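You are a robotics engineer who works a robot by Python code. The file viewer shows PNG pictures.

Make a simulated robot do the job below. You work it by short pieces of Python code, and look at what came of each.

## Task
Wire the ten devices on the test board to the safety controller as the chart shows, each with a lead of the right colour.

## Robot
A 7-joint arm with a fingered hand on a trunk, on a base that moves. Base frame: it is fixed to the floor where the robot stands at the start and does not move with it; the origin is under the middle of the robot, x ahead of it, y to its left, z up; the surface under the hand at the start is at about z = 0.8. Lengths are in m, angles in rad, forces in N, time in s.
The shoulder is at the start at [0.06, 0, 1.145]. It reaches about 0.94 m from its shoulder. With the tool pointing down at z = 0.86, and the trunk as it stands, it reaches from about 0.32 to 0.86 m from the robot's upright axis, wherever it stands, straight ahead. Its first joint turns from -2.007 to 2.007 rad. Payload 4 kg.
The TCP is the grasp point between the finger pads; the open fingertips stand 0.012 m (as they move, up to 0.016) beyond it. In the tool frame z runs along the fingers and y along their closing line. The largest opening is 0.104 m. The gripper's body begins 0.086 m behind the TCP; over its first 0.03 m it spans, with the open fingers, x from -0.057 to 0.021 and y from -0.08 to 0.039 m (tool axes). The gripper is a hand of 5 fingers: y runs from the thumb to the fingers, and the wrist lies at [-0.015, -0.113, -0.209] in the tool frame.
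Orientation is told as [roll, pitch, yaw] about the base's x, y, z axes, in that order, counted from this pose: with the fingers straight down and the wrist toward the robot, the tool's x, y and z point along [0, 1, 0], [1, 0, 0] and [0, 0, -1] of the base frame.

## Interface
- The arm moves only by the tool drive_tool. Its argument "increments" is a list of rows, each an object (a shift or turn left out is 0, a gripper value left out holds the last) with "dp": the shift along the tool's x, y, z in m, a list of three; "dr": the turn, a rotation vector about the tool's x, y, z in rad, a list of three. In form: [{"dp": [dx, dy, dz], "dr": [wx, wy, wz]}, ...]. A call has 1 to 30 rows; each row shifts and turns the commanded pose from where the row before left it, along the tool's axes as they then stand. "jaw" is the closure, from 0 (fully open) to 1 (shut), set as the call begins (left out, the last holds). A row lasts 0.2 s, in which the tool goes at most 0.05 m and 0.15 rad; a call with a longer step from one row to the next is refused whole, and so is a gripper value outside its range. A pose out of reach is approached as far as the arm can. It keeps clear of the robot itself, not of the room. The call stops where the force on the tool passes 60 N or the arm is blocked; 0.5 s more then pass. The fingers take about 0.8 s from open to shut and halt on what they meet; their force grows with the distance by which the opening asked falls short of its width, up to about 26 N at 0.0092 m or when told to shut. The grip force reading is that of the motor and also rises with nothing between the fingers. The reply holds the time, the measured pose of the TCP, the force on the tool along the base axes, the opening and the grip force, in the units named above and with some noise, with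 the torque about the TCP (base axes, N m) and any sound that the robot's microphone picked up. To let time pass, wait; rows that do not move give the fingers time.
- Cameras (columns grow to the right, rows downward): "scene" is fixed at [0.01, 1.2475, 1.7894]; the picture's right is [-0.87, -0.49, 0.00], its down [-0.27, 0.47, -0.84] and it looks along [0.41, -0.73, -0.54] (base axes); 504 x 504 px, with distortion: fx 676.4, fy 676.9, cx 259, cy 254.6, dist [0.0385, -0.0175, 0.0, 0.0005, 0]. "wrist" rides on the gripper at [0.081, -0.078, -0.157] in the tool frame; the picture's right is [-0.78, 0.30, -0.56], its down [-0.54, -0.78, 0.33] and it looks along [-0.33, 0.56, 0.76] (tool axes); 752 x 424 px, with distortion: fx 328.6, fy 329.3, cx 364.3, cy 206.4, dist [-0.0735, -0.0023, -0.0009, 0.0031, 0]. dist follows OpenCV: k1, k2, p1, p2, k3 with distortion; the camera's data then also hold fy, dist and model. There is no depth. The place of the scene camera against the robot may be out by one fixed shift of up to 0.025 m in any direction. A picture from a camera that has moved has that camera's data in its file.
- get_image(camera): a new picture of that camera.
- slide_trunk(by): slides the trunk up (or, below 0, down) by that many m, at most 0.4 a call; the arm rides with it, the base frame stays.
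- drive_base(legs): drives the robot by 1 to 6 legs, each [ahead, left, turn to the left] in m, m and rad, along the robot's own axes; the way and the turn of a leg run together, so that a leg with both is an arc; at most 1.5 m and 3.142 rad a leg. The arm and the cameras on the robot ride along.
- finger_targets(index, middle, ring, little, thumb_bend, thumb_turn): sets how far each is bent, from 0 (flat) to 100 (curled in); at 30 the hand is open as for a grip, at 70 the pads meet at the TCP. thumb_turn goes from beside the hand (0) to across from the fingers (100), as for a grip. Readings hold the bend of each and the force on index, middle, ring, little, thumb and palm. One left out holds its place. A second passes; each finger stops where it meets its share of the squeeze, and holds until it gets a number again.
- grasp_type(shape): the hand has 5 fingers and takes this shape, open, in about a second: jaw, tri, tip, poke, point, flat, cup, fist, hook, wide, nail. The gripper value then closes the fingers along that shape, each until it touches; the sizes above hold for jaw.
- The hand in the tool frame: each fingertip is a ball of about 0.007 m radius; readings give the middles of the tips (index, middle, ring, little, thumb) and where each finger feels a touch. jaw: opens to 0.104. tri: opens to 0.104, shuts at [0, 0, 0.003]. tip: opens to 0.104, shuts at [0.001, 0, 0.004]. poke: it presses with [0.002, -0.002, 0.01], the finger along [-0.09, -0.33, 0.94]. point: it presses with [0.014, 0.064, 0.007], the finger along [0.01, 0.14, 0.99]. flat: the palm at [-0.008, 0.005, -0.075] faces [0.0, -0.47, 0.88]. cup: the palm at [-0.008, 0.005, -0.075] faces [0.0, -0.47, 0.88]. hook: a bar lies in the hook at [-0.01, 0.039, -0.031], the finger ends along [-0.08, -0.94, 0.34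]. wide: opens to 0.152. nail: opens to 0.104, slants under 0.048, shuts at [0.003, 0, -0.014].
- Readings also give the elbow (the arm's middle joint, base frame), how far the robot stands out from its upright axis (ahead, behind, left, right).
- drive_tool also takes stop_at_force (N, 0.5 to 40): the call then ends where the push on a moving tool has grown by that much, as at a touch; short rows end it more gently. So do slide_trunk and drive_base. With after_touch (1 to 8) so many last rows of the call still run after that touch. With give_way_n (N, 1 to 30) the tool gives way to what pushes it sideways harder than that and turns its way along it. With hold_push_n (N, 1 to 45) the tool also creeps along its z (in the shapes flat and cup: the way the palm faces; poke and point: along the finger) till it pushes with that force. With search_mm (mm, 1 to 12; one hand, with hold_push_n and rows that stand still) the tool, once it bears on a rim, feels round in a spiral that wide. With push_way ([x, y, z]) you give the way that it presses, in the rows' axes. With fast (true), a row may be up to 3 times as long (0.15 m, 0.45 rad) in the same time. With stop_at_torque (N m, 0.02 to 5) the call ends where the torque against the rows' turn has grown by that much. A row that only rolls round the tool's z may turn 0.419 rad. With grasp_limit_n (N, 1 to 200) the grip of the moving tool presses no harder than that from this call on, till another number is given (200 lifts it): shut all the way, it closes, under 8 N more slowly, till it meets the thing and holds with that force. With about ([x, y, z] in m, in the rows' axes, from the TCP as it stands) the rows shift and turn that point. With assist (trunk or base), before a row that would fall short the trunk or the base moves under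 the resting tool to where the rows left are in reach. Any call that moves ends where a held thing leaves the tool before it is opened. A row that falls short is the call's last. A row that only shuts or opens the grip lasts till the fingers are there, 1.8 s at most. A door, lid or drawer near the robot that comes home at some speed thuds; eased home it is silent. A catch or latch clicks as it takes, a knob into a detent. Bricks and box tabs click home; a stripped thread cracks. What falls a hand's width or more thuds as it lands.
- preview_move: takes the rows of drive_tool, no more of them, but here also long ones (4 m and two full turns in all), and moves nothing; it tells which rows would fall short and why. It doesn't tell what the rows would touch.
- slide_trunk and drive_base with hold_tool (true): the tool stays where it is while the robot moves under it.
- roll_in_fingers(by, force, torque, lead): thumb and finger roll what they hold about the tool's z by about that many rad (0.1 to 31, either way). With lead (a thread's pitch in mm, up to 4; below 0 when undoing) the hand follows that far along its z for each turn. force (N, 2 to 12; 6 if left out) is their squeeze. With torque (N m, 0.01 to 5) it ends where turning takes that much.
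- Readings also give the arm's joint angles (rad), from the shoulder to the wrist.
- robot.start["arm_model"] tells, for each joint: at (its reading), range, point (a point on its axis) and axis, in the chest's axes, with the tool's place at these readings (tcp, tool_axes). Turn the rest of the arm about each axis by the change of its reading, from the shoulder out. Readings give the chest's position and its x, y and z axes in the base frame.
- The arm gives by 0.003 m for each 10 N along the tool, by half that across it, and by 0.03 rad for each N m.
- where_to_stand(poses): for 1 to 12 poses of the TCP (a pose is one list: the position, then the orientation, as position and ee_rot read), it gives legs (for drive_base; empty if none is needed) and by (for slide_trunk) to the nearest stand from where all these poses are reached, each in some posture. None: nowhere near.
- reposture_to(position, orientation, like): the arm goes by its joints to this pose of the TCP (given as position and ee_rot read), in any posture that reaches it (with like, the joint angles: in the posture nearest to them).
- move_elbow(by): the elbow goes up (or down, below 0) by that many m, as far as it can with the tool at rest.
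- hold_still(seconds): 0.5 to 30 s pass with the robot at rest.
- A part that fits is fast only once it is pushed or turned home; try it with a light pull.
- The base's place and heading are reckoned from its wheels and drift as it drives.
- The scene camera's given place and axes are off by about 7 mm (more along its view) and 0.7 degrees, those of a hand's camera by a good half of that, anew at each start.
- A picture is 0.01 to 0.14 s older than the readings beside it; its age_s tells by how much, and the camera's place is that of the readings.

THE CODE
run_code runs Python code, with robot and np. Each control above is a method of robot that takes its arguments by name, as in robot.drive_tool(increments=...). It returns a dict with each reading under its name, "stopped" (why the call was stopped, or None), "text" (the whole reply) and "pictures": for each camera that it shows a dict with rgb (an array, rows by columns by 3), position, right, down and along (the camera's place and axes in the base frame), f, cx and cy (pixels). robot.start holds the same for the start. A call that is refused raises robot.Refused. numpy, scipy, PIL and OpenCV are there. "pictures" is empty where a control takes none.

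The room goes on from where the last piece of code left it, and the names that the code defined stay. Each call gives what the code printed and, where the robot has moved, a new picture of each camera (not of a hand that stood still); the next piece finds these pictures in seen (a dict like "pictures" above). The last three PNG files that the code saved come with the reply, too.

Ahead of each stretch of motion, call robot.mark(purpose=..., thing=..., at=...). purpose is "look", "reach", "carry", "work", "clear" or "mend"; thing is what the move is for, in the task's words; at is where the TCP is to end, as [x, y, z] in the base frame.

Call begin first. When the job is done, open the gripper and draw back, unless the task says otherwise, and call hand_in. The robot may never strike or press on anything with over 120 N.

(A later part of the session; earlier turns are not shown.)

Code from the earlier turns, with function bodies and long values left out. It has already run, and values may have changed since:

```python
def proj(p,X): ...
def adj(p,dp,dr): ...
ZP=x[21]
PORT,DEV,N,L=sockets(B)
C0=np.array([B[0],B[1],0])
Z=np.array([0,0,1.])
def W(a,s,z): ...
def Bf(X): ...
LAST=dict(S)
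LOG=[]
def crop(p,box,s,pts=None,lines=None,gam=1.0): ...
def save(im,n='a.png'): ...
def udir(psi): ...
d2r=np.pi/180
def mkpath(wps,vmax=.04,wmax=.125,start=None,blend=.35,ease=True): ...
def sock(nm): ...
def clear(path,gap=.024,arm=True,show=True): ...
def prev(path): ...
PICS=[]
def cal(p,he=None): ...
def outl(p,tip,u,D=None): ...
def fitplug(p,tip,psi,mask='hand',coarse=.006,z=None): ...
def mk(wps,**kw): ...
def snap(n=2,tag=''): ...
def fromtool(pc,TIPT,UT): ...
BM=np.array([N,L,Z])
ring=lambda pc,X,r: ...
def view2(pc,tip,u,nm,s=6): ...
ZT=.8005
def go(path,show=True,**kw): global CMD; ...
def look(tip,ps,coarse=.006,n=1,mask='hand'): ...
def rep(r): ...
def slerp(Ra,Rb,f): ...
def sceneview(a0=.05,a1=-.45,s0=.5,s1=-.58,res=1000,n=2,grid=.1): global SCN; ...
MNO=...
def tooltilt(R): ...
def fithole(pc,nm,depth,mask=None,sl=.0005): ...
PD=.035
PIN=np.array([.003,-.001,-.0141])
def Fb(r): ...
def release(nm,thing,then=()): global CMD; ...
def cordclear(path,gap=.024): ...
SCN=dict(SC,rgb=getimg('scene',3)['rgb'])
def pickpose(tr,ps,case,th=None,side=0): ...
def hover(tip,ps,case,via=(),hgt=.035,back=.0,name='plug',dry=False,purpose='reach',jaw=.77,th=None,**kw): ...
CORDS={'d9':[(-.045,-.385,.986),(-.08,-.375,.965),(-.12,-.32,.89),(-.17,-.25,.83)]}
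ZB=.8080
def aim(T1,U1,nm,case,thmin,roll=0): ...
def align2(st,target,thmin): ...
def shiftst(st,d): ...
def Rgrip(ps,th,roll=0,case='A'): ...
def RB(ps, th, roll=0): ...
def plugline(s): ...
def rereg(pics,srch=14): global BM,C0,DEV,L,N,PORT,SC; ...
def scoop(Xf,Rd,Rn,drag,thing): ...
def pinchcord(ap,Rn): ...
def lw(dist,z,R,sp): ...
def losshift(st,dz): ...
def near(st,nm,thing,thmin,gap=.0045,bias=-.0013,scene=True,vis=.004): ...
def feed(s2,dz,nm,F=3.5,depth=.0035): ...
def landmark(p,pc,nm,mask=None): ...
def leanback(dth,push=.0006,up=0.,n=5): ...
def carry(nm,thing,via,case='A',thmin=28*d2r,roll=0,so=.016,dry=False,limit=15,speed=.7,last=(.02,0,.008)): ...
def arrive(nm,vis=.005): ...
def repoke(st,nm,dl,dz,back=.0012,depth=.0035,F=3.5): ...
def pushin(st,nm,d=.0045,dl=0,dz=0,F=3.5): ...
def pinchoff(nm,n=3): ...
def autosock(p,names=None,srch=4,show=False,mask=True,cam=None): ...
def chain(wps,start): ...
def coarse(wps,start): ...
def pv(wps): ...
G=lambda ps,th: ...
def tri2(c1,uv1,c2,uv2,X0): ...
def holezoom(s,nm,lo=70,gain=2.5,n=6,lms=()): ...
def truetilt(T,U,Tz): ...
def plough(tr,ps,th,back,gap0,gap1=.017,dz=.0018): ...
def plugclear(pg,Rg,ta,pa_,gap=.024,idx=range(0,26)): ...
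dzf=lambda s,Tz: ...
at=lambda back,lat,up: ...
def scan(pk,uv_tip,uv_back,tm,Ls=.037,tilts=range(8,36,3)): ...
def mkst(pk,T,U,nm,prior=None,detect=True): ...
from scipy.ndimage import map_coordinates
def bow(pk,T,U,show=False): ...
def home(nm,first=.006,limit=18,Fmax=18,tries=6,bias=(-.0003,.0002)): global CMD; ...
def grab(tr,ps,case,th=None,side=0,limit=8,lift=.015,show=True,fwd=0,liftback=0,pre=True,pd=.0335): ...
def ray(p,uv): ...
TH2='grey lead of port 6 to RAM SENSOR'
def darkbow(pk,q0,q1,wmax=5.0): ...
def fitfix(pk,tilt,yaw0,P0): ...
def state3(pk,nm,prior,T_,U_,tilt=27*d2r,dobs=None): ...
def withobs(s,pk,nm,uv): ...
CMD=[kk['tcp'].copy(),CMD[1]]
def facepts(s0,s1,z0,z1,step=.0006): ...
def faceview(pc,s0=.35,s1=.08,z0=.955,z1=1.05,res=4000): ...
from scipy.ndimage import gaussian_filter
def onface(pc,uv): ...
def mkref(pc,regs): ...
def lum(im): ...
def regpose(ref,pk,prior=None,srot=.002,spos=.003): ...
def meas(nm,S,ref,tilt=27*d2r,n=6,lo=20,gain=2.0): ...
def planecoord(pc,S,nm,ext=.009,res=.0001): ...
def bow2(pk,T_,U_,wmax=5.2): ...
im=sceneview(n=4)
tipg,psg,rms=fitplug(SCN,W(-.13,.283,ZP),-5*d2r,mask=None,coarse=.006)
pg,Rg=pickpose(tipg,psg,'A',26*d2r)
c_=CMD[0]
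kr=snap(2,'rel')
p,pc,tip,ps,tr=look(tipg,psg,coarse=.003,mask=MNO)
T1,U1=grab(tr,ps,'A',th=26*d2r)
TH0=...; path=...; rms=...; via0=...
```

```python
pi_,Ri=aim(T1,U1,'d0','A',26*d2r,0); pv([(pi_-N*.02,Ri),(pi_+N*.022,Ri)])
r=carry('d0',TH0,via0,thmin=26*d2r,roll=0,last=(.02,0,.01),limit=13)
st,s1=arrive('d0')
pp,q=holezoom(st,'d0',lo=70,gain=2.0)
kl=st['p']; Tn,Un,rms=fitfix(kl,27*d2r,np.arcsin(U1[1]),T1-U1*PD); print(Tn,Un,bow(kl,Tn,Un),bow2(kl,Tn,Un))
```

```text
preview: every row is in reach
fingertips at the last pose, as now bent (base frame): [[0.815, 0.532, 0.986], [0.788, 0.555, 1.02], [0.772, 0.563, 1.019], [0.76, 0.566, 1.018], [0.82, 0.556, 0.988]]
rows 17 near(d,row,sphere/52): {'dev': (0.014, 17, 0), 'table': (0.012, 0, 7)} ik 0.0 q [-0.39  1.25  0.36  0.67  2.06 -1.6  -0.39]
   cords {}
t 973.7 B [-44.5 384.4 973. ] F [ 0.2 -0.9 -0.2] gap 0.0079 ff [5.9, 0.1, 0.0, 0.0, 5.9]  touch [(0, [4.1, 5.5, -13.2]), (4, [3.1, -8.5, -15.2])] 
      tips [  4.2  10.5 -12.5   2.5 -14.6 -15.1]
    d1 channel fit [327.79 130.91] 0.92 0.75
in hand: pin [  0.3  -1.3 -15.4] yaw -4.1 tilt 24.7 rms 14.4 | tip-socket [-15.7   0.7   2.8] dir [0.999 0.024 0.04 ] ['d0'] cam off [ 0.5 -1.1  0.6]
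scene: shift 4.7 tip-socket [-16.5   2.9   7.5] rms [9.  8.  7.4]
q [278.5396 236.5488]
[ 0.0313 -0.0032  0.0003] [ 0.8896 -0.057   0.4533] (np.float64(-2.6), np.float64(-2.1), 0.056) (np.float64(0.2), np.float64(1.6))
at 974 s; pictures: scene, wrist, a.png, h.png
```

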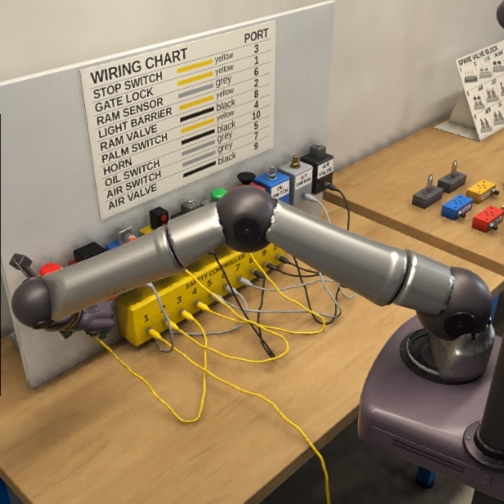

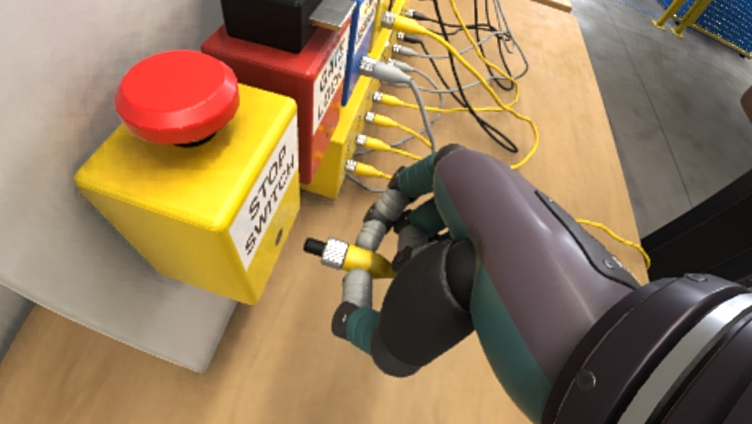

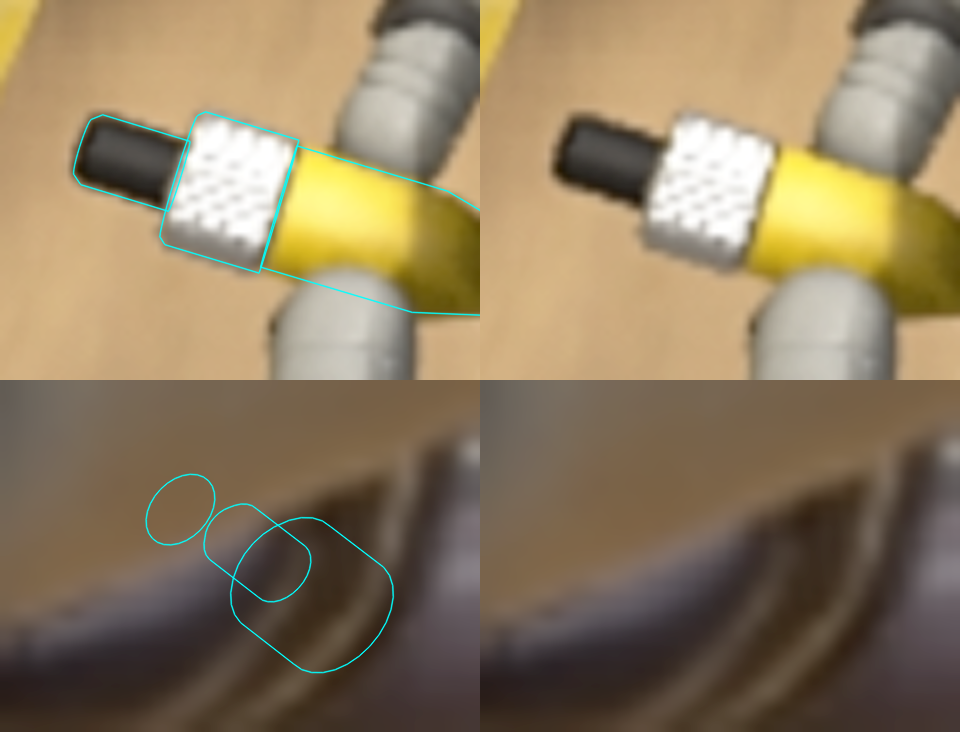

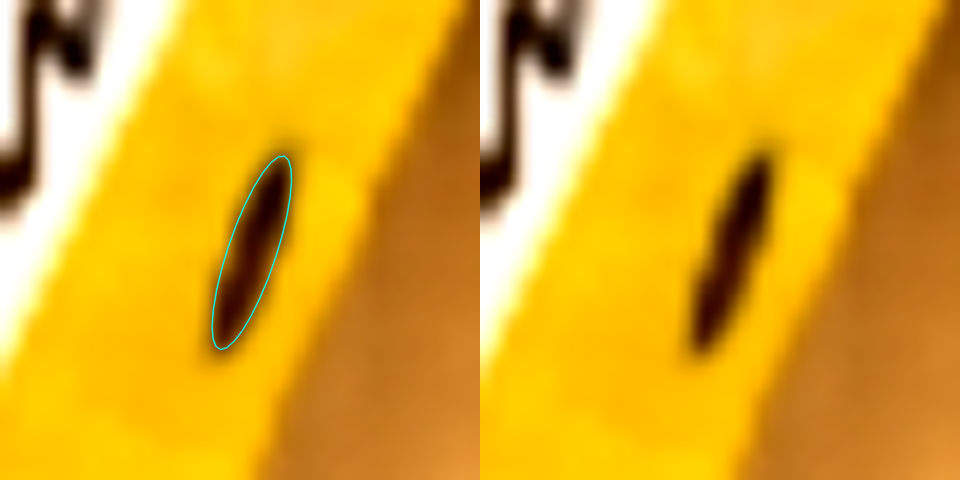

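```python
print(LAST['text'])
last=None
for l_ in LOG:
    ff=l_.get('finger forces'); 
    if ff and ff[0]>3 and l_['finger_gap']>.005 and l_['t']<960:
        if last is None or abs(ff[0]-last)>2 or 'snap' in l_['text']: print(l_['t'],ff[0],ff[4],l_['finger_gap'],l_['grip_force'],round(Fb(l_)[0],1),'SNAP' if 'snap' in l_['text'] else '',end=' | ')
        last=ff[0]
    elif last is not None and l_['t']<960: last=None; print()
```

```text
t: 973.7
position: [0.784, 0.551, 0.973]
ee_rot: [0.474, -0.003, -1.874]
ft_force: [0.0, -0.9, -0.2]
moment: [-0.02, 0.01, 0.01]
finger_gap: 0.0079
grip_force: 5.7
shape: nail
bend: [74.0, 100.0, 100.0, 100.0, 50.0, 100.0]
finger forces: [5.9, 0.1, 0.0, 0.0, 5.9, 0.0]
fingertips: [[0.0042, 0.0105, -0.0125], [-0.0089, -0.0031, -0.0586], [-0.0243, -0.0051, -0.0652], [-0.0371, -0.0058, -0.0699], [0.0025, -0.0146, -0.0151]]
touch: [[0.0041, 0.0055, -0.0132], -, -, -, [0.0031, -0.0085, -0.0152]]
joint angles: [-0.461, 1.161, 0.176, 0.815, 2.246, -1.524, -0.346]
elbow: [0.4428, 0.5087, 1.2901]
joints allow a turn about the tool's z of: [3.665, -5.585]
trunk travel left (down, up): [-0.726, 0.264]
robot x, y, heading: [0.0967, 0.3687, -0.01]
stands out: [0.703, 0.276, 0.393, 0.276]
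chest position: [0.0983, 0.3696, 1.147]
chest axes: [[1.0, -0.0051, -0.002], [0.0051, 1.0, -0.0017], [0.0021, 0.0017, 1.0]]
12.2 18.5 18.1 0.0121 11.0 -0.4  | 15.5 9.3 8.8 0.0125 11.3 0.1  | 
31.7 9.1 6.3 0.0091 6.0 -0.6  | 
37.2 3.1 2.9 0.0094 2.5 -0.6  | 
43.8 3.4 3.3 0.0096 4.1 -2.0  | 47.8 8.1 7.5 0.008 8.3 -0.6  | 49.3 12.6 11.4 0.0089 12.7 -2.7  | 53.2 18.4 17.4 0.0079 17.8 -11.9 SNAP | 
65.2 6.4 7.2 0.0079 6.1 -0.3  | 66.1 3.1 2.9 0.0097 3.2 0.4  | 
81.8 6.9 6.9 0.0076 5.9 -0.5  | 
99.2 6.1 6.2 0.0105 6.4 0.2  | 100.3 8.7 8.6 0.0095 10.0 0.6  | 
120.8 8.3 8.5 0.0104 10.1 0.0  | 125.6 15.9 18.4 0.01 17.9 -17.1  | 126.5 15.4 16.1 0.0094 18.1 -14.1 SNAP | 
135.6 10.4 9.3 0.0092 11.8 -0.4  | 137.1 18.4 16.5 0.0088 18.2 -11.1  | 142.5 16.5 19.8 0.0082 18.0 -6.2  | 
159.0 4.7 5.7 0.0123 7.5 2.0  | 160.4 8.3 8.3 0.0106 9.4 0.0  | 
177.3 5.0 5.2 0.009 3.8 -0.0  | 185.1 9.5 9.0 0.0072 8.3 -2.3  | 191.4 12.4 13.2 0.0071 11.9 -3.7  | 192.6 17.4 18.1 0.0069 17.9 -8.7  | 193.7 18.0 19.0 0.007 18.3 -9.8 SNAP | 
208.8 5.3 5.3 0.0093 4.5 -0.2  | 222.7 18.6 19.8 0.0071 17.8 -3.7  | 225.0 18.3 19.5 0.0081 17.6 -10.9 SNAP | 226.7 16.1 16.0 0.0075 18.6 2.7  | 
241.9 4.7 0.0 0.0977 0.0 1.5  | 
297.1 3.1 0.0 0.0991 0.2 0.1  | 
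302.4 5.1 0.4 0.0191 0.1 0.3  | 
427.9 4.1 4.6 0.0099 3.7 -0.1  | 440.1 9.5 8.8 0.0093 12.0 -2.7  | 441.7 18.6 16.3 0.0085 18.3 -8.8  | 444.0 19.4 21.0 0.0085 17.7 -17.3 SNAP | 
457.4 12.5 0.1 0.022 0.0 -2.3  | 
460.9 8.1 8.2 0.008 7.6 0.1  | 462.0 10.2 10.3 0.0072 10.3 -0.1  | 
469.2 5.1 5.5 0.0108 3.7 -0.3  | 485.5 8.4 8.2 0.0091 9.5 -2.2  | 487.1 6.2 6.6 0.008 6.5 -0.4  | 488.2 9.6 10.7 0.008 14.9 -3.0  | 489.4 15.7 16.1 0.0074 18.1 -7.3  | 491.8 17.2 17.6 0.0079 18.0 -13.7 SNAP | 492.6 14.9 16.7 0.0076 18.1 -3.2  | 
504.7 4.2 4.3 0.01 4.5 0.6  | 512.1 6.4 6.5 0.0083 6.8 -0.3  | 517.5 12.2 11.6 0.0082 15.2 -2.7  | 518.9 17.7 17.3 0.0082 18.2 -8.5  | 520.0 17.4 18.3 0.0081 18.1 -9.1 SNAP | 521.5 9.1 9.5 0.0073 8.4 1.6  | 
533.8 6.2 7.3 0.0111 7.8 -0.3  | 535.7 9.3 9.1 0.0098 10.0 -0.3  | 539.8 13.4 13.1 0.0083 14.8 0.5  | 550.0 17.6 16.3 0.0083 17.8 -6.0  | 559.2 20.7 15.6 0.0089 18.0 -12.3 SNAP | 560.1 18.1 16.5 0.0082 17.8 -3.2  | 
573.8 4.3 4.2 0.0091 4.5 0.2  | 580.2 7.0 7.0 0.0082 6.7 0.1  | 584.5 10.9 10.4 0.0075 14.2 -2.4  | 586.2 18.8 18.6 0.0075 18.5 -10.1  | 587.3 19.2 19.4 0.0076 18.4 -11.4 SNAP | 588.1 16.7 19.3 0.0073 18.0 -3.9  | 
601.0 5.2 5.3 0.0094 4.3 -0.5  | 607.5 7.4 7.6 0.0089 7.4 -0.0  | 614.6 16.9 15.2 0.0089 17.7 -9.1  | 615.8 17.1 16.7 0.0087 18.0 -10.7 SNAP | 
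690.4 8.4 8.2 0.0087 8.3 0.1  | 696.7 13.2 13.3 0.0076 14.7 0.5  | 702.1 17.7 18.6 0.0084 18.0 -9.4  | 703.2 19.2 21.2 0.0085 17.8 -13.5 SNAP | 
715.6 5.3 5.5 0.0088 3.8 0.1  | 727.2 8.9 8.6 0.0082 14.2 -2.7  | 728.9 15.8 17.4 0.0067 17.8 -6.4  | 730.1 16.3 19.9 0.0073 18.0 -9.5 SNAP | 
741.2 7.2 7.5 0.0097 7.8 0.2  | 742.2 9.8 9.7 0.0083 9.8 0.4  | 746.3 13.6 13.5 0.0079 14.6 0.1  | 751.0 17.2 17.6 0.0082 18.0 -11.0  | 753.1 18.3 17.9 0.0081 18.1 -12.0 SNAP | 
774.8 6.1 5.2 0.0091 2.9 -0.0  | 783.4 8.7 8.2 0.0087 13.8 -4.0  | 785.1 17.8 16.7 0.0082 18.0 -9.4  | 786.2 17.8 18.4 0.0082 17.8 -11.2 SNAP | 
805.2 6.6 6.9 0.0096 7.9 -0.6  | 806.4 8.8 8.9 0.0091 9.6 0.2  | 813.5 13.7 13.5 0.0071 14.7 -0.7  | 820.1 20.6 16.1 0.0082 18.1 -12.1  | 821.9 18.9 17.0 0.0081 17.9 -15.5  | 823.9 18.7 17.1 0.008 18.3 -13.8 SNAP | 
837.7 6.6 6.6 0.0108 7.9 -0.3  | 838.8 10.9 10.9 0.0087 12.0 0.9  | 845.9 13.2 13.6 0.0075 14.9 -0.7  | 853.9 16.9 18.6 0.0084 16.5 -16.7 SNAP | 
868.4 4.8 4.8 0.0108 5.9 -0.2  | 886.9 10.6 10.7 0.0092 14.8 -2.4  | 888.5 18.6 17.5 0.007 16.4 -5.0  | 890.5 19.3 17.6 0.0072 17.4 -11.1 SNAP | 
918.8 7.3 7.2 0.0092 8.0 -0.0  | 920.1 11.0 11.2 0.0079 11.7 0.1  | 926.7 14.3 14.4 0.0079 14.2 0.6  | 930.9 9.5 9.6 0.0079 9.1 -0.7  | 932.3 13.0 12.9 0.008 13.4 -2.0  | 935.7 8.1 8.1 0.0073 7.1 -0.4  | 937.6 10.5 10.5 0.0076 9.9 -0.6  | 957.8 16.7 14.8 0.0079 15.1 -10.9  | 959.0 18.3 15.1 0.0082 15.0 -10.9 SNAP | 959.7 14.8 15.4 0.0081 15.1 0.3  |
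at 974 s; pictures: none, as the robot has not moved
```

```python
def state4(pk,nm,S,tilt=27.5*d2r,use=None):
    Tn,Un,rms=fitfix(pk,tilt,np.arcsin(S['U'][1]),S['T']-S['U']*PD)
    c0=adj(cal(pk),*S['off']); autosock(pk,cam=c0); s=dict(S,T=Tn,U=Un,p=pk)
    print('T',(Tn*1000).round(1),'yaw',round(Un[1]/d2r,1),'bow',bow(pk,Tn,Un),bow2(pk,Tn,Un),'obs',pk['obs'],'tcp',(Bf(pk['tcp'])*1000).round(1),'tcp-CMD',(BM@(pk['tcp']-CMD[0])*1000).round(1))
    if nm in pk['obs']: s=withobs(s,pk,nm,pk['obs'][nm])
    else:
        tip,u=fromtool(c0,Tn,Un); s.update(pc=c0,tip=tip,u=u); print('no hole; tip-socket',((Bf(tip)-Bf(sock(nm)))*1000).round(1))
    print('dir',(BM@s['u']).round(3)); q=proj(s['pc'],sock(nm))[0]; bx=(int(q[0])-20,int(q[1])-20,int(q[0])+20,int(q[1])+20); st_=np.clip((pk['rgb'].astype(float)-20)*1.5,0,255).astype(np.uint8)
    save(np.concatenate([crop(st_,bx,12,None,[ring(s['pc'],sock(nm),.0046)],1),crop(st_,bx,12,gam=1)],1),'h.png'); save(view2(s['pc'],s['tip'],s['u'],nm,5),'a.png'); return s
s1=state4(st['p'],'d0',dict(st,T=Tn,U=Un))
p_,R_,u_=align2(s1,sock('d0')-N*.0028+Z*.0002,26*d2r); print(BM@(p_-CMD[0])*1000,tooltilt(R_)/d2r)
robot.mark(purpose='work',thing=TH0,at=[float(v) for v in p_+N*.0136])
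path=mk([(p_,R_,.25)]); r=go(path+[path[-1]]*2)
s2=state4(snap(6,'near'),'d0',s1)
```

```text
d1 channel fit [327.79 130.91] 0.92 0.75
T [31.1 -3.1  0.5] yaw -3.2 bow (np.float64(-2.8), np.float64(-2.6), 0.056) (np.float64(0.4), np.float64(2.0)) obs {'d0': array([278.5294, 236.5535])} tcp [-44.3 384.6 972.9] tcp-CMD [ 0.2  0.1 -0.1]
tip-socket [-15.9   0.1   1.1] cam off [ 0.5 -1.1  0.6] [-0.05 -0.01 -0.  ]
dir [ 1.     0.009 -0.008]
[13.1641  0.1449 -1.182 ] 27.57583790475966
t 974.9 B [-31.5 384.5 971.7] F [-0.2  0.3  0.2] gap 0.0079 ff [5.9, 0.0, 0.0, 0.0, 6.0]  touch [(0, [4.0, 6.2, -12.3]), (4, [3.3, -8.0, -15.3])] 
    d1 channel fit [343.01 140.45] 0.7 0.48
T [31.1 -3.   0.5] yaw -3.0 bow (np.float64(-1.6), np.float64(-2.7), 0.037) (np.float64(-0.6), np.float64(1.0)) obs {} tcp [-30.7 383.5 972.3] tcp-CMD [ 0.6 -1.   0.5]
no hole; tip-socket [-2.5 -1.2  0.9]
dir [ 1.    -0.002  0.005]
at 975 s; pictures: scene, wrist, h.png, a.png
```

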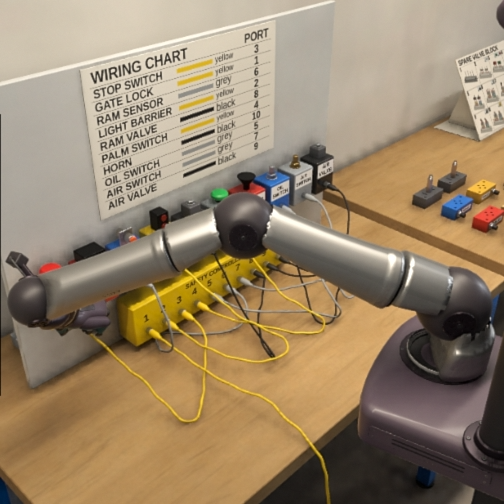

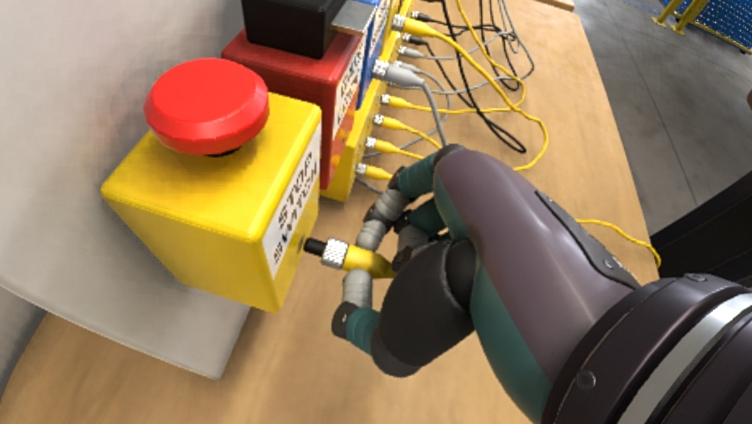

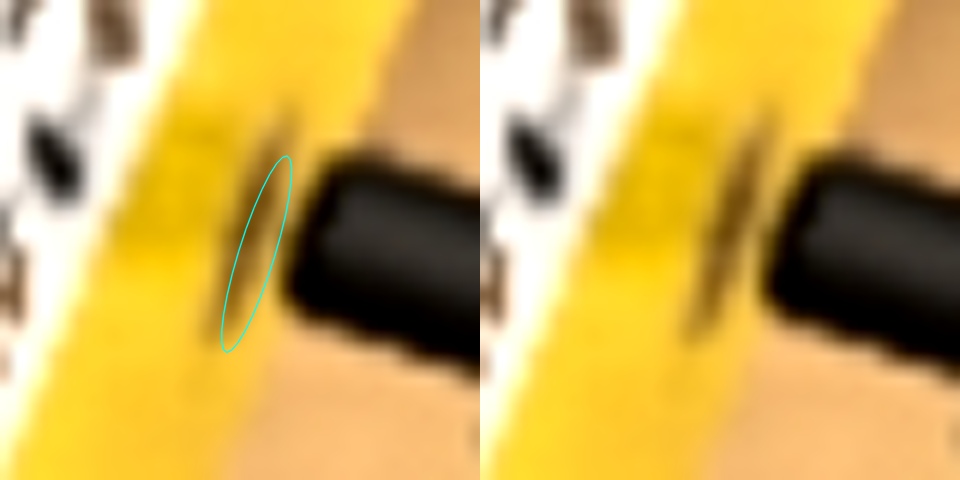

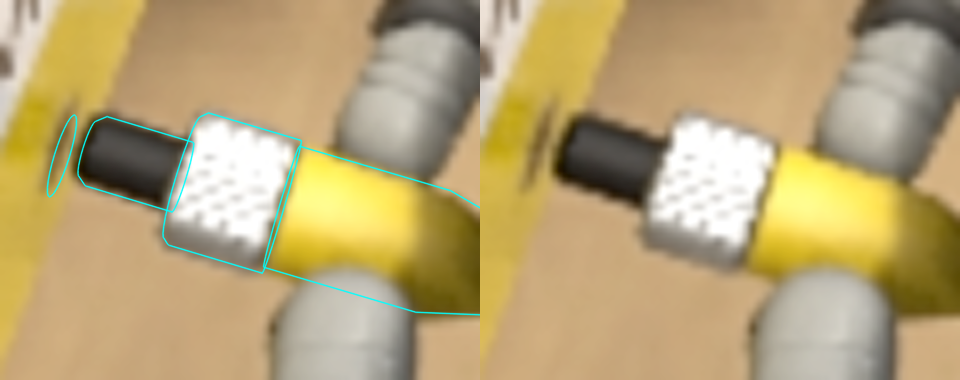

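```python
q=proj(s2['pc'],sock('d0'))[0]; print(q)
img=s2['p']['rgb'].astype(float)[...,0]
# darkness profile along the hole's long axis
e=np.array([-.33,.944]); n=np.array([.944,.33]); ts=np.arange(-14,14.1,1)
prof=[min(map_coordinates(img,(q+e*t+n*np.arange(-3,1.6,.1)[:,None]).T[::-1],order=3)) for t in ts]; print(np.c_[ts,np.round(prof)].T)
s2b=withobs(s2,s2['p'],'d0',q+np.array([-.6,-1.25]))
```

```text
[300.9281 245.6579]
[[-14. -13. -12. -11. -10.  -9.  -8.  -7.  -6.  -5.  -4.  -3.  -2.  -1.   0.   1.   2.   3.   4.   5.   6.   7.   8.   9.  10.  11.  12.  13.  14.]
 [186. 178. 167. 158. 151. 139. 125. 118. 112. 102.  99. 100.  97.  97. 108. 115. 113. 114. 119. 128. 140. 150. 161. 178. 185. 185. 184. 185. 188.]]
tip-socket [-3.  -0.8  0.6] cam off [ 0.1 -0.7  0.3] [ 0.    0.02 -0.01]
at 975 s; pictures: none, as the robot has not moved
```

```python
p0=CMD[0]-Z*.0002+L*.0005
path=[tuple(CMD),(p0+N*.0005,CMD[1])]+[(p0+N*(.0005+.001*k_),CMD[1]) for k_ in range(1,7)]; r=go(path+[path[-1]]*2,stop_at_force=3.5)
k=snap(4,'push'); c0=adj(cal(k),*s2b['off']); t3,u3,v=fithole(c0,'d0',.003); save(view2(c0,t3,u3,'d0',6),'a.png')
pp,q=holezoom(s2b,'d0',lo=10,gain=1.5)
```

```text
t 977.2 B [-24.9 385.7 970.5] F [-2.8 -0.1 -0.4] gap 0.0076 ff [11.4, 0.0, 0.1, 0.1, 11.9]  touch [(0, [3.1, 6.0, -13.9]), (4, [3.7, -9.0, -14.4])] 
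depth 2.4  side 0.5  yaw 1.8 pitch 3.4 rms 15.4
q [312.5807 244.491 ]
at 977 s; pictures: scene, wrist, a.png, h.png
```

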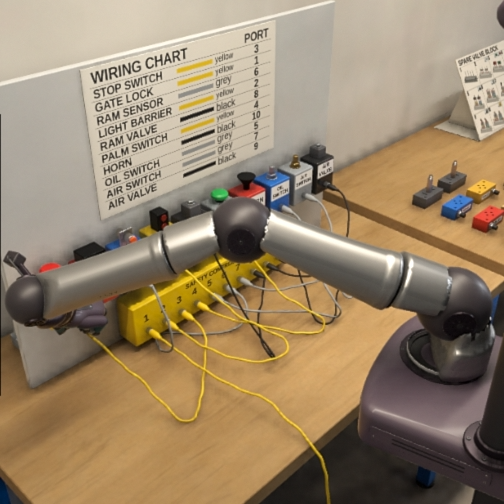

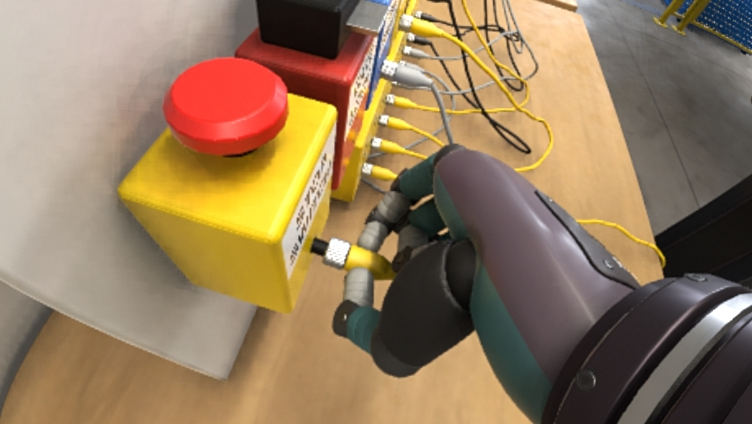

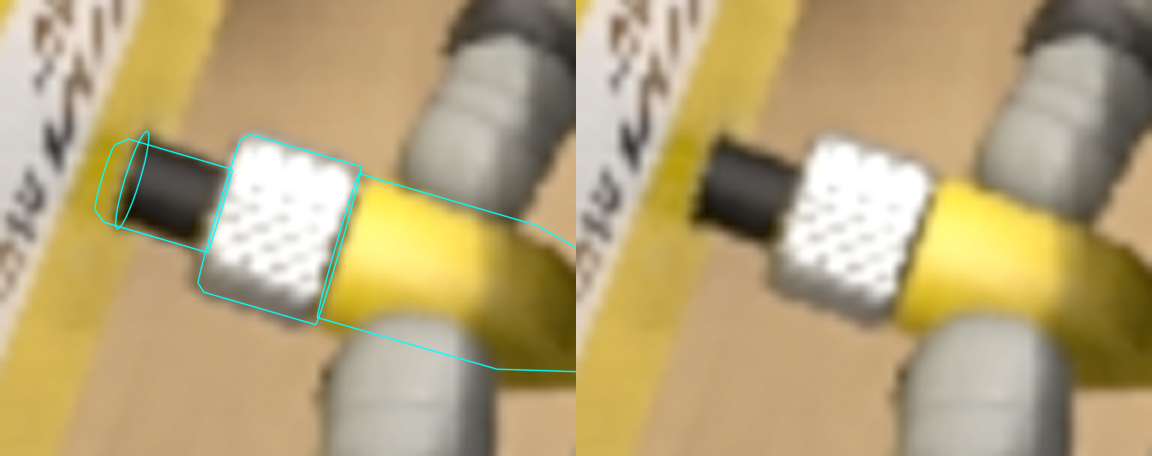

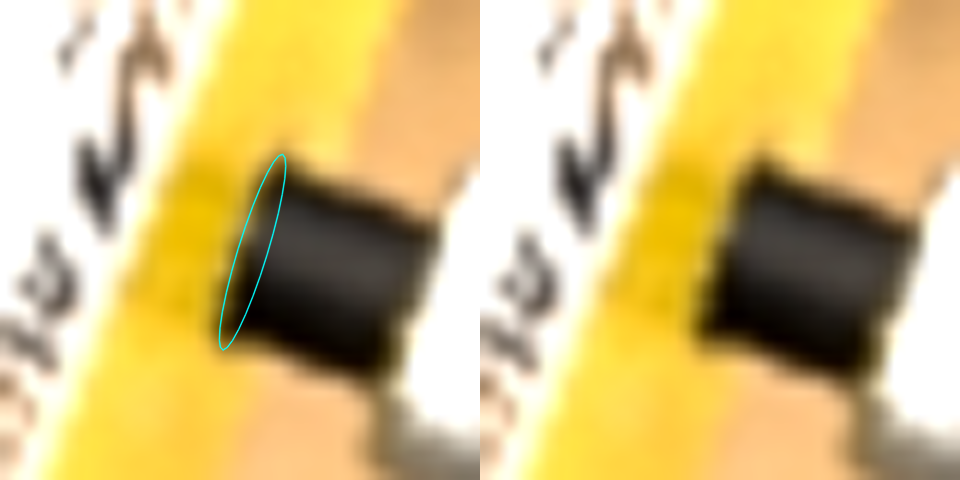

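```python
ok=home('d0',first=.008,limit=15,bias=(.0005,.0001)); print(ok)
k=snap(4,'home'); c0=adj(cal(k),*s2b['off']); t3,u3,v=fithole(c0,'d0',.0105); save(view2(c0,t3,u3,'d0',6),'a.png')
```

```text
pinch-socket [-29.4   2.    0.1]
  push t 978.7 pinch [-25.4   1.1  -0.6] F [-10.3  -0.5  -0.8] ff [14.8, 0.1] 14.8 x 0.0022 0.0023 cam -1.9  
  push t 979.8 pinch [-20.6   2.3  -2.7] F [-11.    1.5  -0.7] ff [14.8, 0.1] 16.1 x 0.0022 0.0008 cam 3.8  SNAP
True
depth 10.0  side 4.0  yaw 15.7 pitch -5.7 rms 15.9
at 980 s; pictures: scene, wrist, a.png
```

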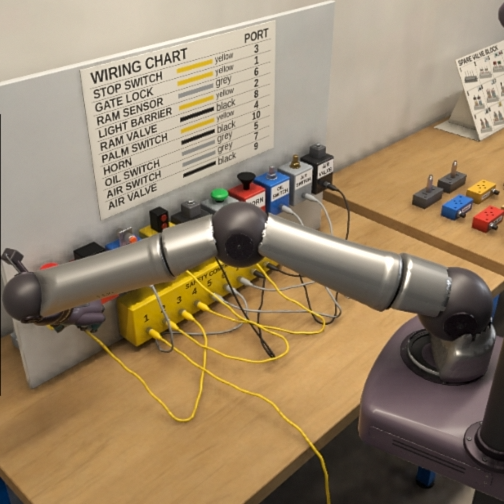

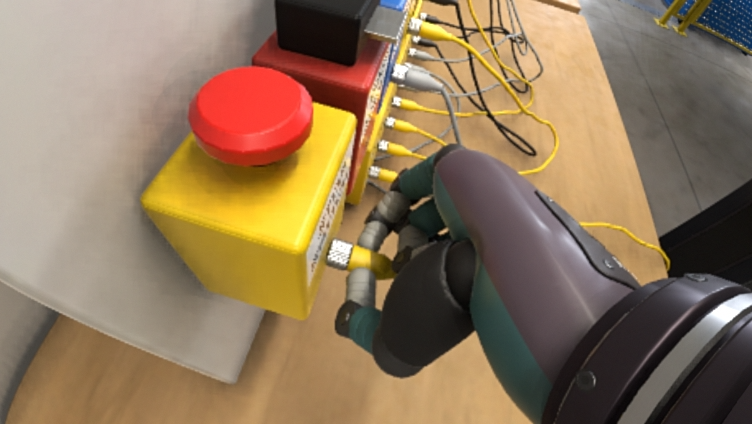

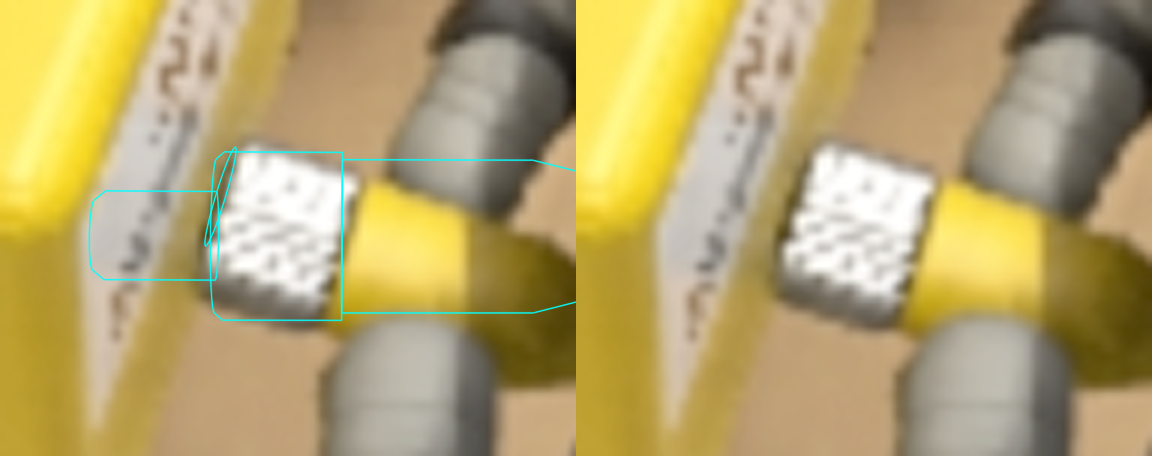

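```python
im=sceneview(a0=.05,a1=-.55,s0=.6,s1=-.1,res=1400,n=4,grid=.05); save(im,'t.png')
print(ZT,ZB,PIN,Bf(np.array([.0967+.06,.369,1.145])))
c_=CMD[0]
for a_,ps_,ln in [(-.38,0,8),(-.40,0,0),(-.40,-20,0),(-.40,20,0),(-.41,0,-8)]:
    Rn=G(ps_,ln); pn=W(a_,.165,ZB)-Rn@PIN; print(a_,ps_,ln); pv([(W(-.09,.39,1.02),CMD[1]),(W(-.25,.3,.98),Rn),(pn+Z*.05,Rn),(pn,Rn)])
```

```text
0.8005 0.808 [ 0.003  -0.001  -0.0141] [-0.6049  0.0489  1.145 ]
-0.38 0 8
preview: every row is in reach
fingertips at the last pose, as now bent (base frame): [[0.402, 0.413, 0.806], [0.387, 0.43, 0.848], [0.371, 0.437, 0.853], [0.36, 0.441, 0.856], [0.405, 0.436, 0.808]]
-0.4 0 0
preview: every row is in reach
fingertips at the last pose, as now bent (base frame): [[0.382, 0.418, 0.806], [0.374, 0.434, 0.85], [0.359, 0.44, 0.857], [0.347, 0.444, 0.862], [0.386, 0.441, 0.808]]
-0.4 -20 0
preview: every row is in reach
fingertips at the last pose, as now bent (base frame): [[0.379, 0.42, 0.806], [0.376, 0.437, 0.85], [0.364, 0.448, 0.857], [0.355, 0.456, 0.862], [0.39, 0.44, 0.808]]
-0.4 20 0
preview: every row is in reach
fingertips at the last pose, as now bent (base frame): [[0.386, 0.418, 0.806], [0.373, 0.43, 0.85], [0.357, 0.43, 0.857], [0.345, 0.43, 0.862], [0.382, 0.441, 0.808]]
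-0.41 0 -8
preview: every row is in reach
fingertips at the last pose, as now bent (base frame): [[0.372, 0.421, 0.806], [0.37, 0.435, 0.851], [0.356, 0.441, 0.861], [0.346, 0.444, 0.867], [0.377, 0.444, 0.808]]
at 980 s; pictures: scene, wrist, t.png
```

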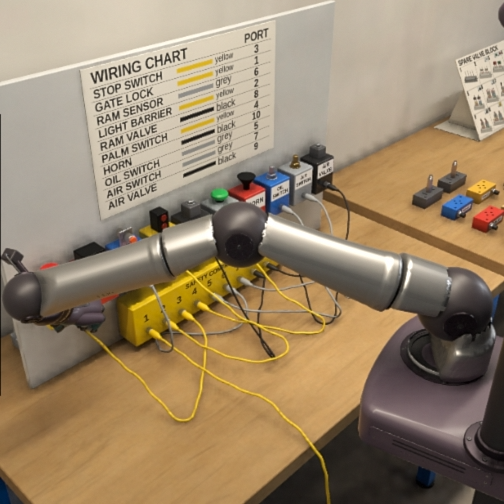

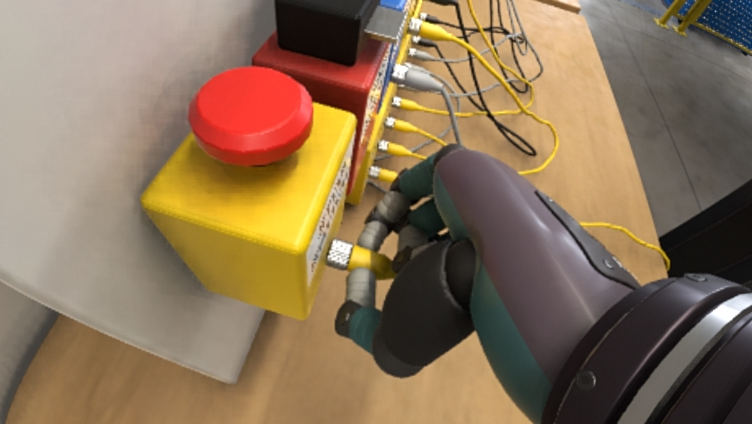

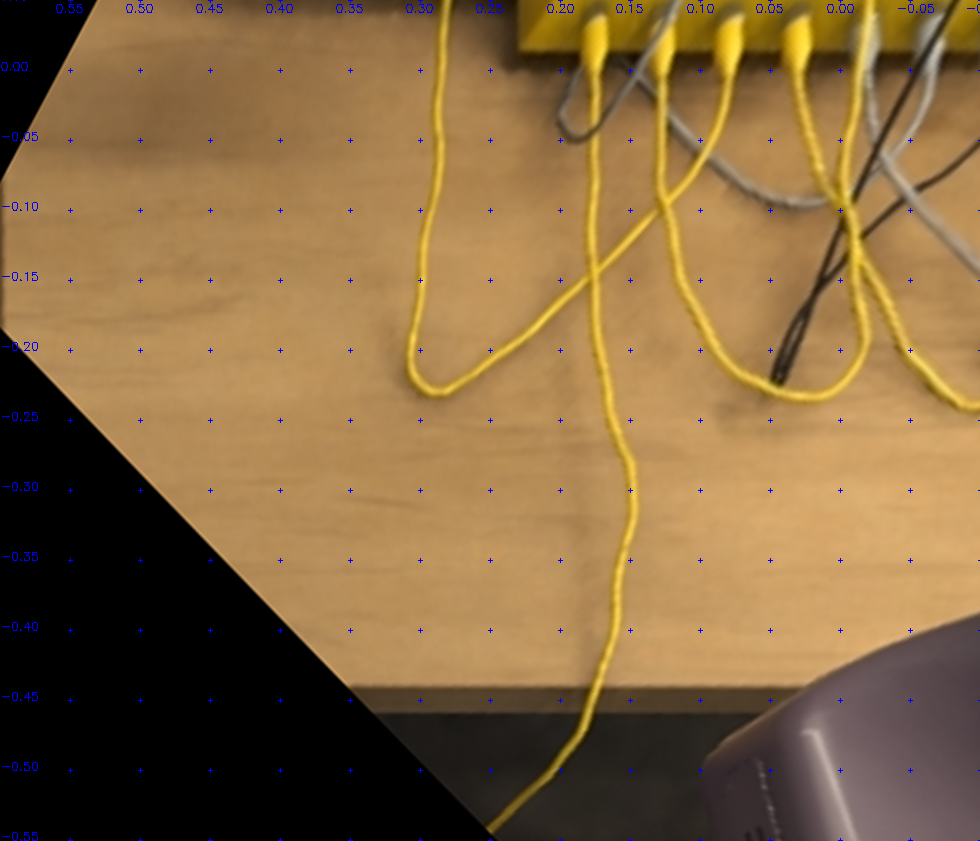

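```python
def yel(im):
    f=im.astype(float); return np.clip(((f[...,0]+f[...,1])/2-f[...,2])/(f.sum(2)/3+20)-.75,0,None)
def tricord(pa_,pb_,a_,s0=.14,s1=.23,z0=.8,z1=.87):
    ya,yb=gaussian_filter(yel(pa_['rgb']),.7),gaussian_filter(yel(pb_['rgb']),.7)
    ss,zz=np.meshgrid(np.arange(s0,s1,.0005),np.arange(z0,z1,.0005)); X=C0+N*a_+ss.reshape(-1,1)*L+zz.reshape(-1,1)*Z
    va=map_coordinates(ya,proj(pa_,X).T[::-1],order=1); vb=map_coordinates(yb,proj(pb_,X).T[::-1],order=1); w=(va*vb)**2
    if w.sum()<1e-9: return None
    return (w@X)/w.sum(),w.max()
kw=snap(3,'cord'); cw=adj(cal(kw),*s2b['off'])
for a_ in np.arange(-.26,-.47,-.02):
    o=tricord(SCN,cw,a_,z0=.79); print(round(a_,2),None if o is None else ((Bf(o[0])*1000).round(1),round(o[1],4)))
```

```text
-0.26 (array([-260. ,  210.7,  863.2]), np.float64(0.0))
-0.28 (array([-280. ,  189. ,  839.7]), np.float64(0.0))
-0.3 (array([-300. ,  180.4,  837.6]), np.float64(0.0))
-0.32 (array([-320. ,  179.4,  839.9]), np.float64(0.0))
-0.34 (array([-340. ,  172.3,  832.4]), np.float64(0.0))
-0.36 (array([-360. ,  173.8,  826. ]), np.float64(0.0))
-0.38 (array([-380. ,  173.7,  820. ]), np.float64(0.0))
-0.4 (array([-400. ,  174.1,  819. ]), np.float64(0.0))
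-0.42 (array([-420. ,  174. ,  811.6]), np.float64(0.0001))
-0.44 (array([-440. ,  173.7,  797.8]), np.float64(0.0016))
-0.46 (array([-460. ,  167.2,  790. ]), np.float64(0.0))
at 980 s; pictures: none, as the robot has not moved
```

```python
CORDS['d0']=[(-.045,.385,.986),(-.09,.375,.945),(-.16,.345,.87),(-.22,.315,.815),(-.235,.285,.805)]
CORDS['p3']=[(-.045,.115,.845),(-.1,.13,.825),(-.16,.19,.812),(-.235,.285,.805)]
CORDS['p1']=[(-.045,.206,.845),(-.2,.195,.835),(-.3,.18,.837),(-.38,.174,.82),(-.44,.174,.803)]
Rn=G(0,4); ap=W(-.395,.174,.817); pn=ap-Rn@PIN
r=release('d0',TH0,then=[(W(-.08,.39,1.015),CMD[1],.6)])
kr=snap(2,'rel'); save(crop(kr,(200,150,400,330),4),'a.png')
path=mk([(W(-.2,.33,1.02),slerp(CMD[1],Rn,.4),.9),(W(-.36,.2,.92),Rn,.9),(pn+Z*.04,Rn,.6)]); clear(path); cordclear(path); prev(path)
TH1='cord of the yellow lead from port 1'
robot.mark(purpose='mend',thing=TH1+', whose end hangs over the table edge',at=[float(v) for v in pn])
r=go(path+[path[-1]],jaw=.72)
kw=snap(3,'cord'); cw=cal(kw)
```

```text
unloaded F [-5.7  0.7  1.2]
t 984.4 B [ -79.3  390.7 1013.6] F [-0.1 -0.2  0.2] gap 0.0254 ff [0.0, 0.0, 0.0, 0.0, 0.0]  
rows 16 near(d,row,sphere/52): {} ik 0.0 q [-0.38  0.81  0.31  2.22  2.26 -0.91  0.19]
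   cords {}
preview: every row is in reach
fingertips at the last pose, as now bent (base frame): [[0.385, 0.416, 0.857], [0.379, 0.442, 0.89], [0.363, 0.449, 0.896], [0.352, 0.453, 0.903], [0.395, 0.454, 0.859]]
t 988.0 B [-397.5  171.6  844.6] F [ 0.4  0.2 -0.9] gap 0.0289 ff [0.0, 0.0, 0.0, 0.0, 0.0]
at 988 s; pictures: scene, wrist, a.png
```

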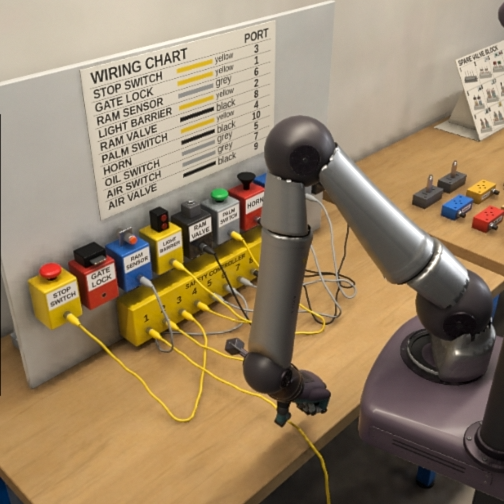

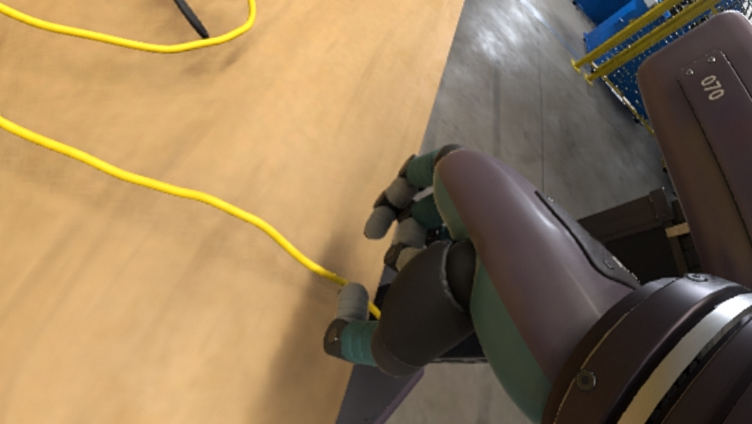

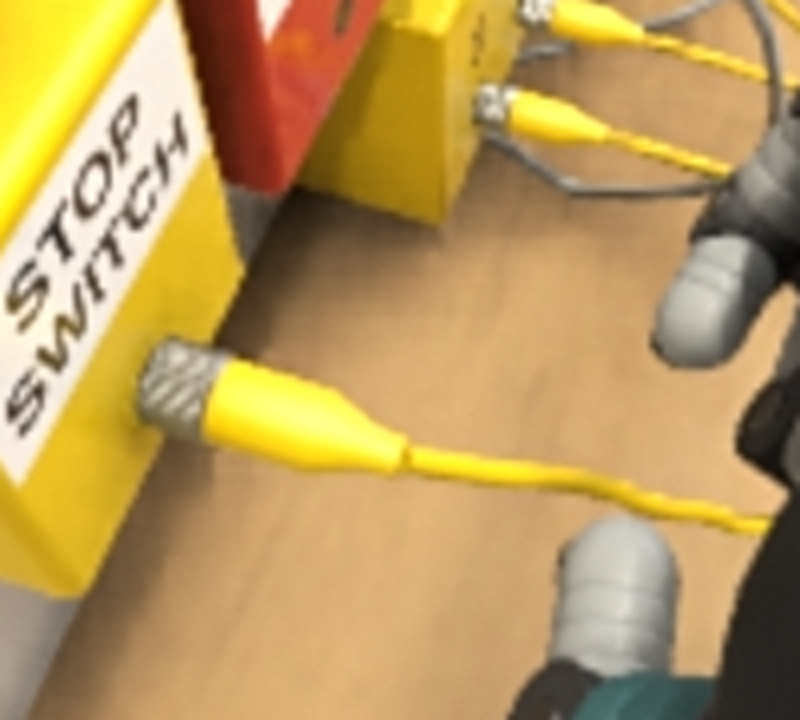

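```python
def yel(im):
    f=im.astype(float); return np.clip(((f[...,0]+f[...,1])/2-f[...,2])/(f.sum(2)/3+20)-.6,0,None)
kd0=[p_ for p_ in PICS if p_['tag']=='cord'][0]; cd0=adj(cal(kd0),*s2b['off'])
pts=[]
for a_ in np.arange(-.30,-.445,-.01):
    o=tricord(SCN,cw,a_,z0=.795,z1=.85,s0=.15,s1=.21); o2=tricord(cd0,cw,a_,z0=.795,z1=.85,s0=.15,s1=.21)
    print(round(a_,2),*[None if x is None else ((Bf(x[0])*1000).round(1),round(x[1],4)) for x in(o,o2)])
save(crop(cw,(250,190,430,340),5,proj(cw,np.array([W(a_,.174,.817) for a_ in(-.37,-.38,-.39,-.40)]))),'g.png')
```

```text
-0.3 (array([-300. ,  181.4,  839.1]), np.float64(0.0067)) (array([-300. ,  178.8,  834.2]), np.float64(0.0123))
-0.31 (array([-310. ,  178.7,  840.1]), np.float64(0.0072)) (array([-310. ,  176.5,  835.4]), np.float64(0.0115))
-0.32 (array([-320. ,  177.2,  839.4]), np.float64(0.0047)) (array([-320. ,  175.9,  836.5]), np.float64(0.0099))
-0.33 (array([-330. ,  176.3,  839.2]), np.float64(0.0048)) (array([-330. ,  175.2,  836.3]), np.float64(0.0104))
-0.34 (array([-340. ,  173.1,  833.3]), np.float64(0.0052)) (array([-340. ,  173.3,  833.4]), np.float64(0.0193))
-0.35 (array([-350. ,  171.9,  828. ]), np.float64(0.006)) (array([-350. ,  173.1,  830.1]), np.float64(0.0209))
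-0.36 (array([-360. ,  173.2,  825.2]), np.float64(0.0053)) (array([-360. ,  173.9,  826.3]), np.float64(0.0199))
-0.37 (array([-370. ,  176.1,  826.6]), np.float64(0.0069)) (array([-370. ,  175. ,  823.8]), np.float64(0.021))
-0.38 (array([-380. ,  177.4,  826.6]), np.float64(0.0054)) (array([-380. ,  175.6,  822. ]), np.float64(0.0156))
-0.39 (array([-390. ,  176.1,  823.7]), np.float64(0.0056)) (array([-390. ,  175.1,  820.8]), np.float64(0.0127))
-0.4 (array([-400. ,  174.2,  820. ]), np.float64(0.0032)) (array([-400. ,  173.9,  818.7]), np.float64(0.0088))
-0.41 (array([-410. ,  166.2,  801.2]), np.float64(0.0013)) (array([-410. ,  167.8,  808. ]), np.float64(0.0001))
-0.42 (array([-420. ,  188.5,  840.3]), np.float64(0.0053)) None
-0.43 (array([-430. ,  182. ,  821.9]), np.float64(0.0068)) (array([-430. ,  177.2,  812.4]), np.float64(0.0003))
-0.44 (array([-440. ,  174.7,  801.5]), np.float64(0.0124)) (array([-440. ,  173.1,  799.1]), np.float64(0.0292))
at 988 s; pictures: g.png
```

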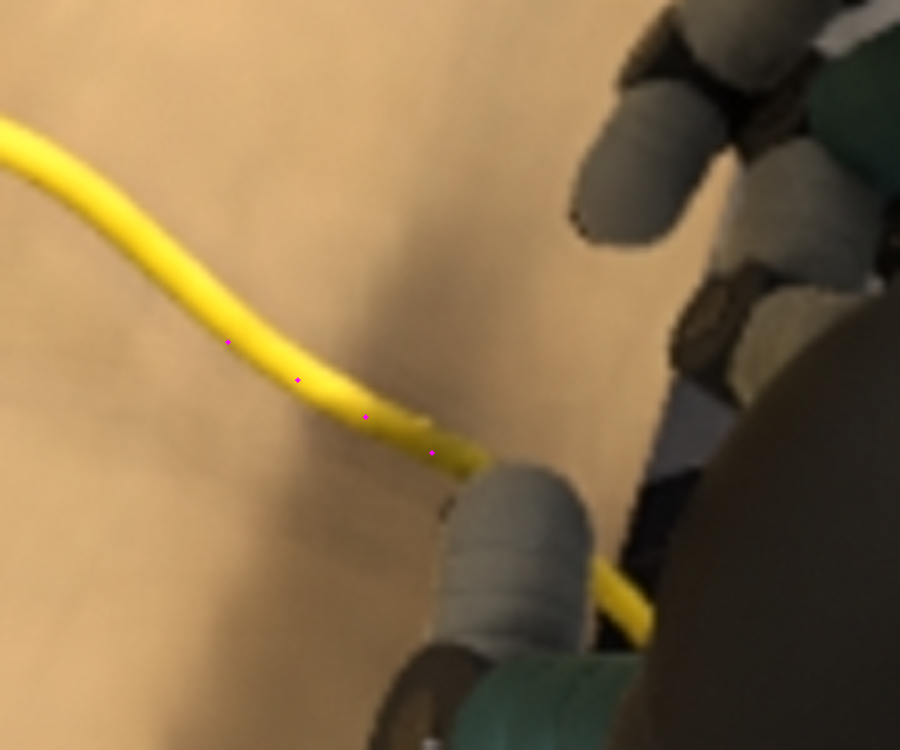

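```python
ap=W(-.397,.1745,.8187); pn=ap-Rn@PIN
path=mk([(pn,Rn,.35)]); r=go(path+[path[-1]],show=False)
r=go([tuple(CMD)]*5,jaw=1,grasp_limit_n=7); rep(r)
ka=snap(2,'shut'); save(crop(ka,(280,190,430,330),5,gam=.7),'g.png')
```

```text
t 991.9 B [-400.1  171.7  805.2] F [ 0.  -0.   0.1] gap 0.0 ff [0.0, 0.1, 0.0, 0.0, 0.1]  
      tips [  4.    4.1 -12.7   3.2 -10.9 -15.6]
at 992 s; pictures: scene, wrist, g.png
```

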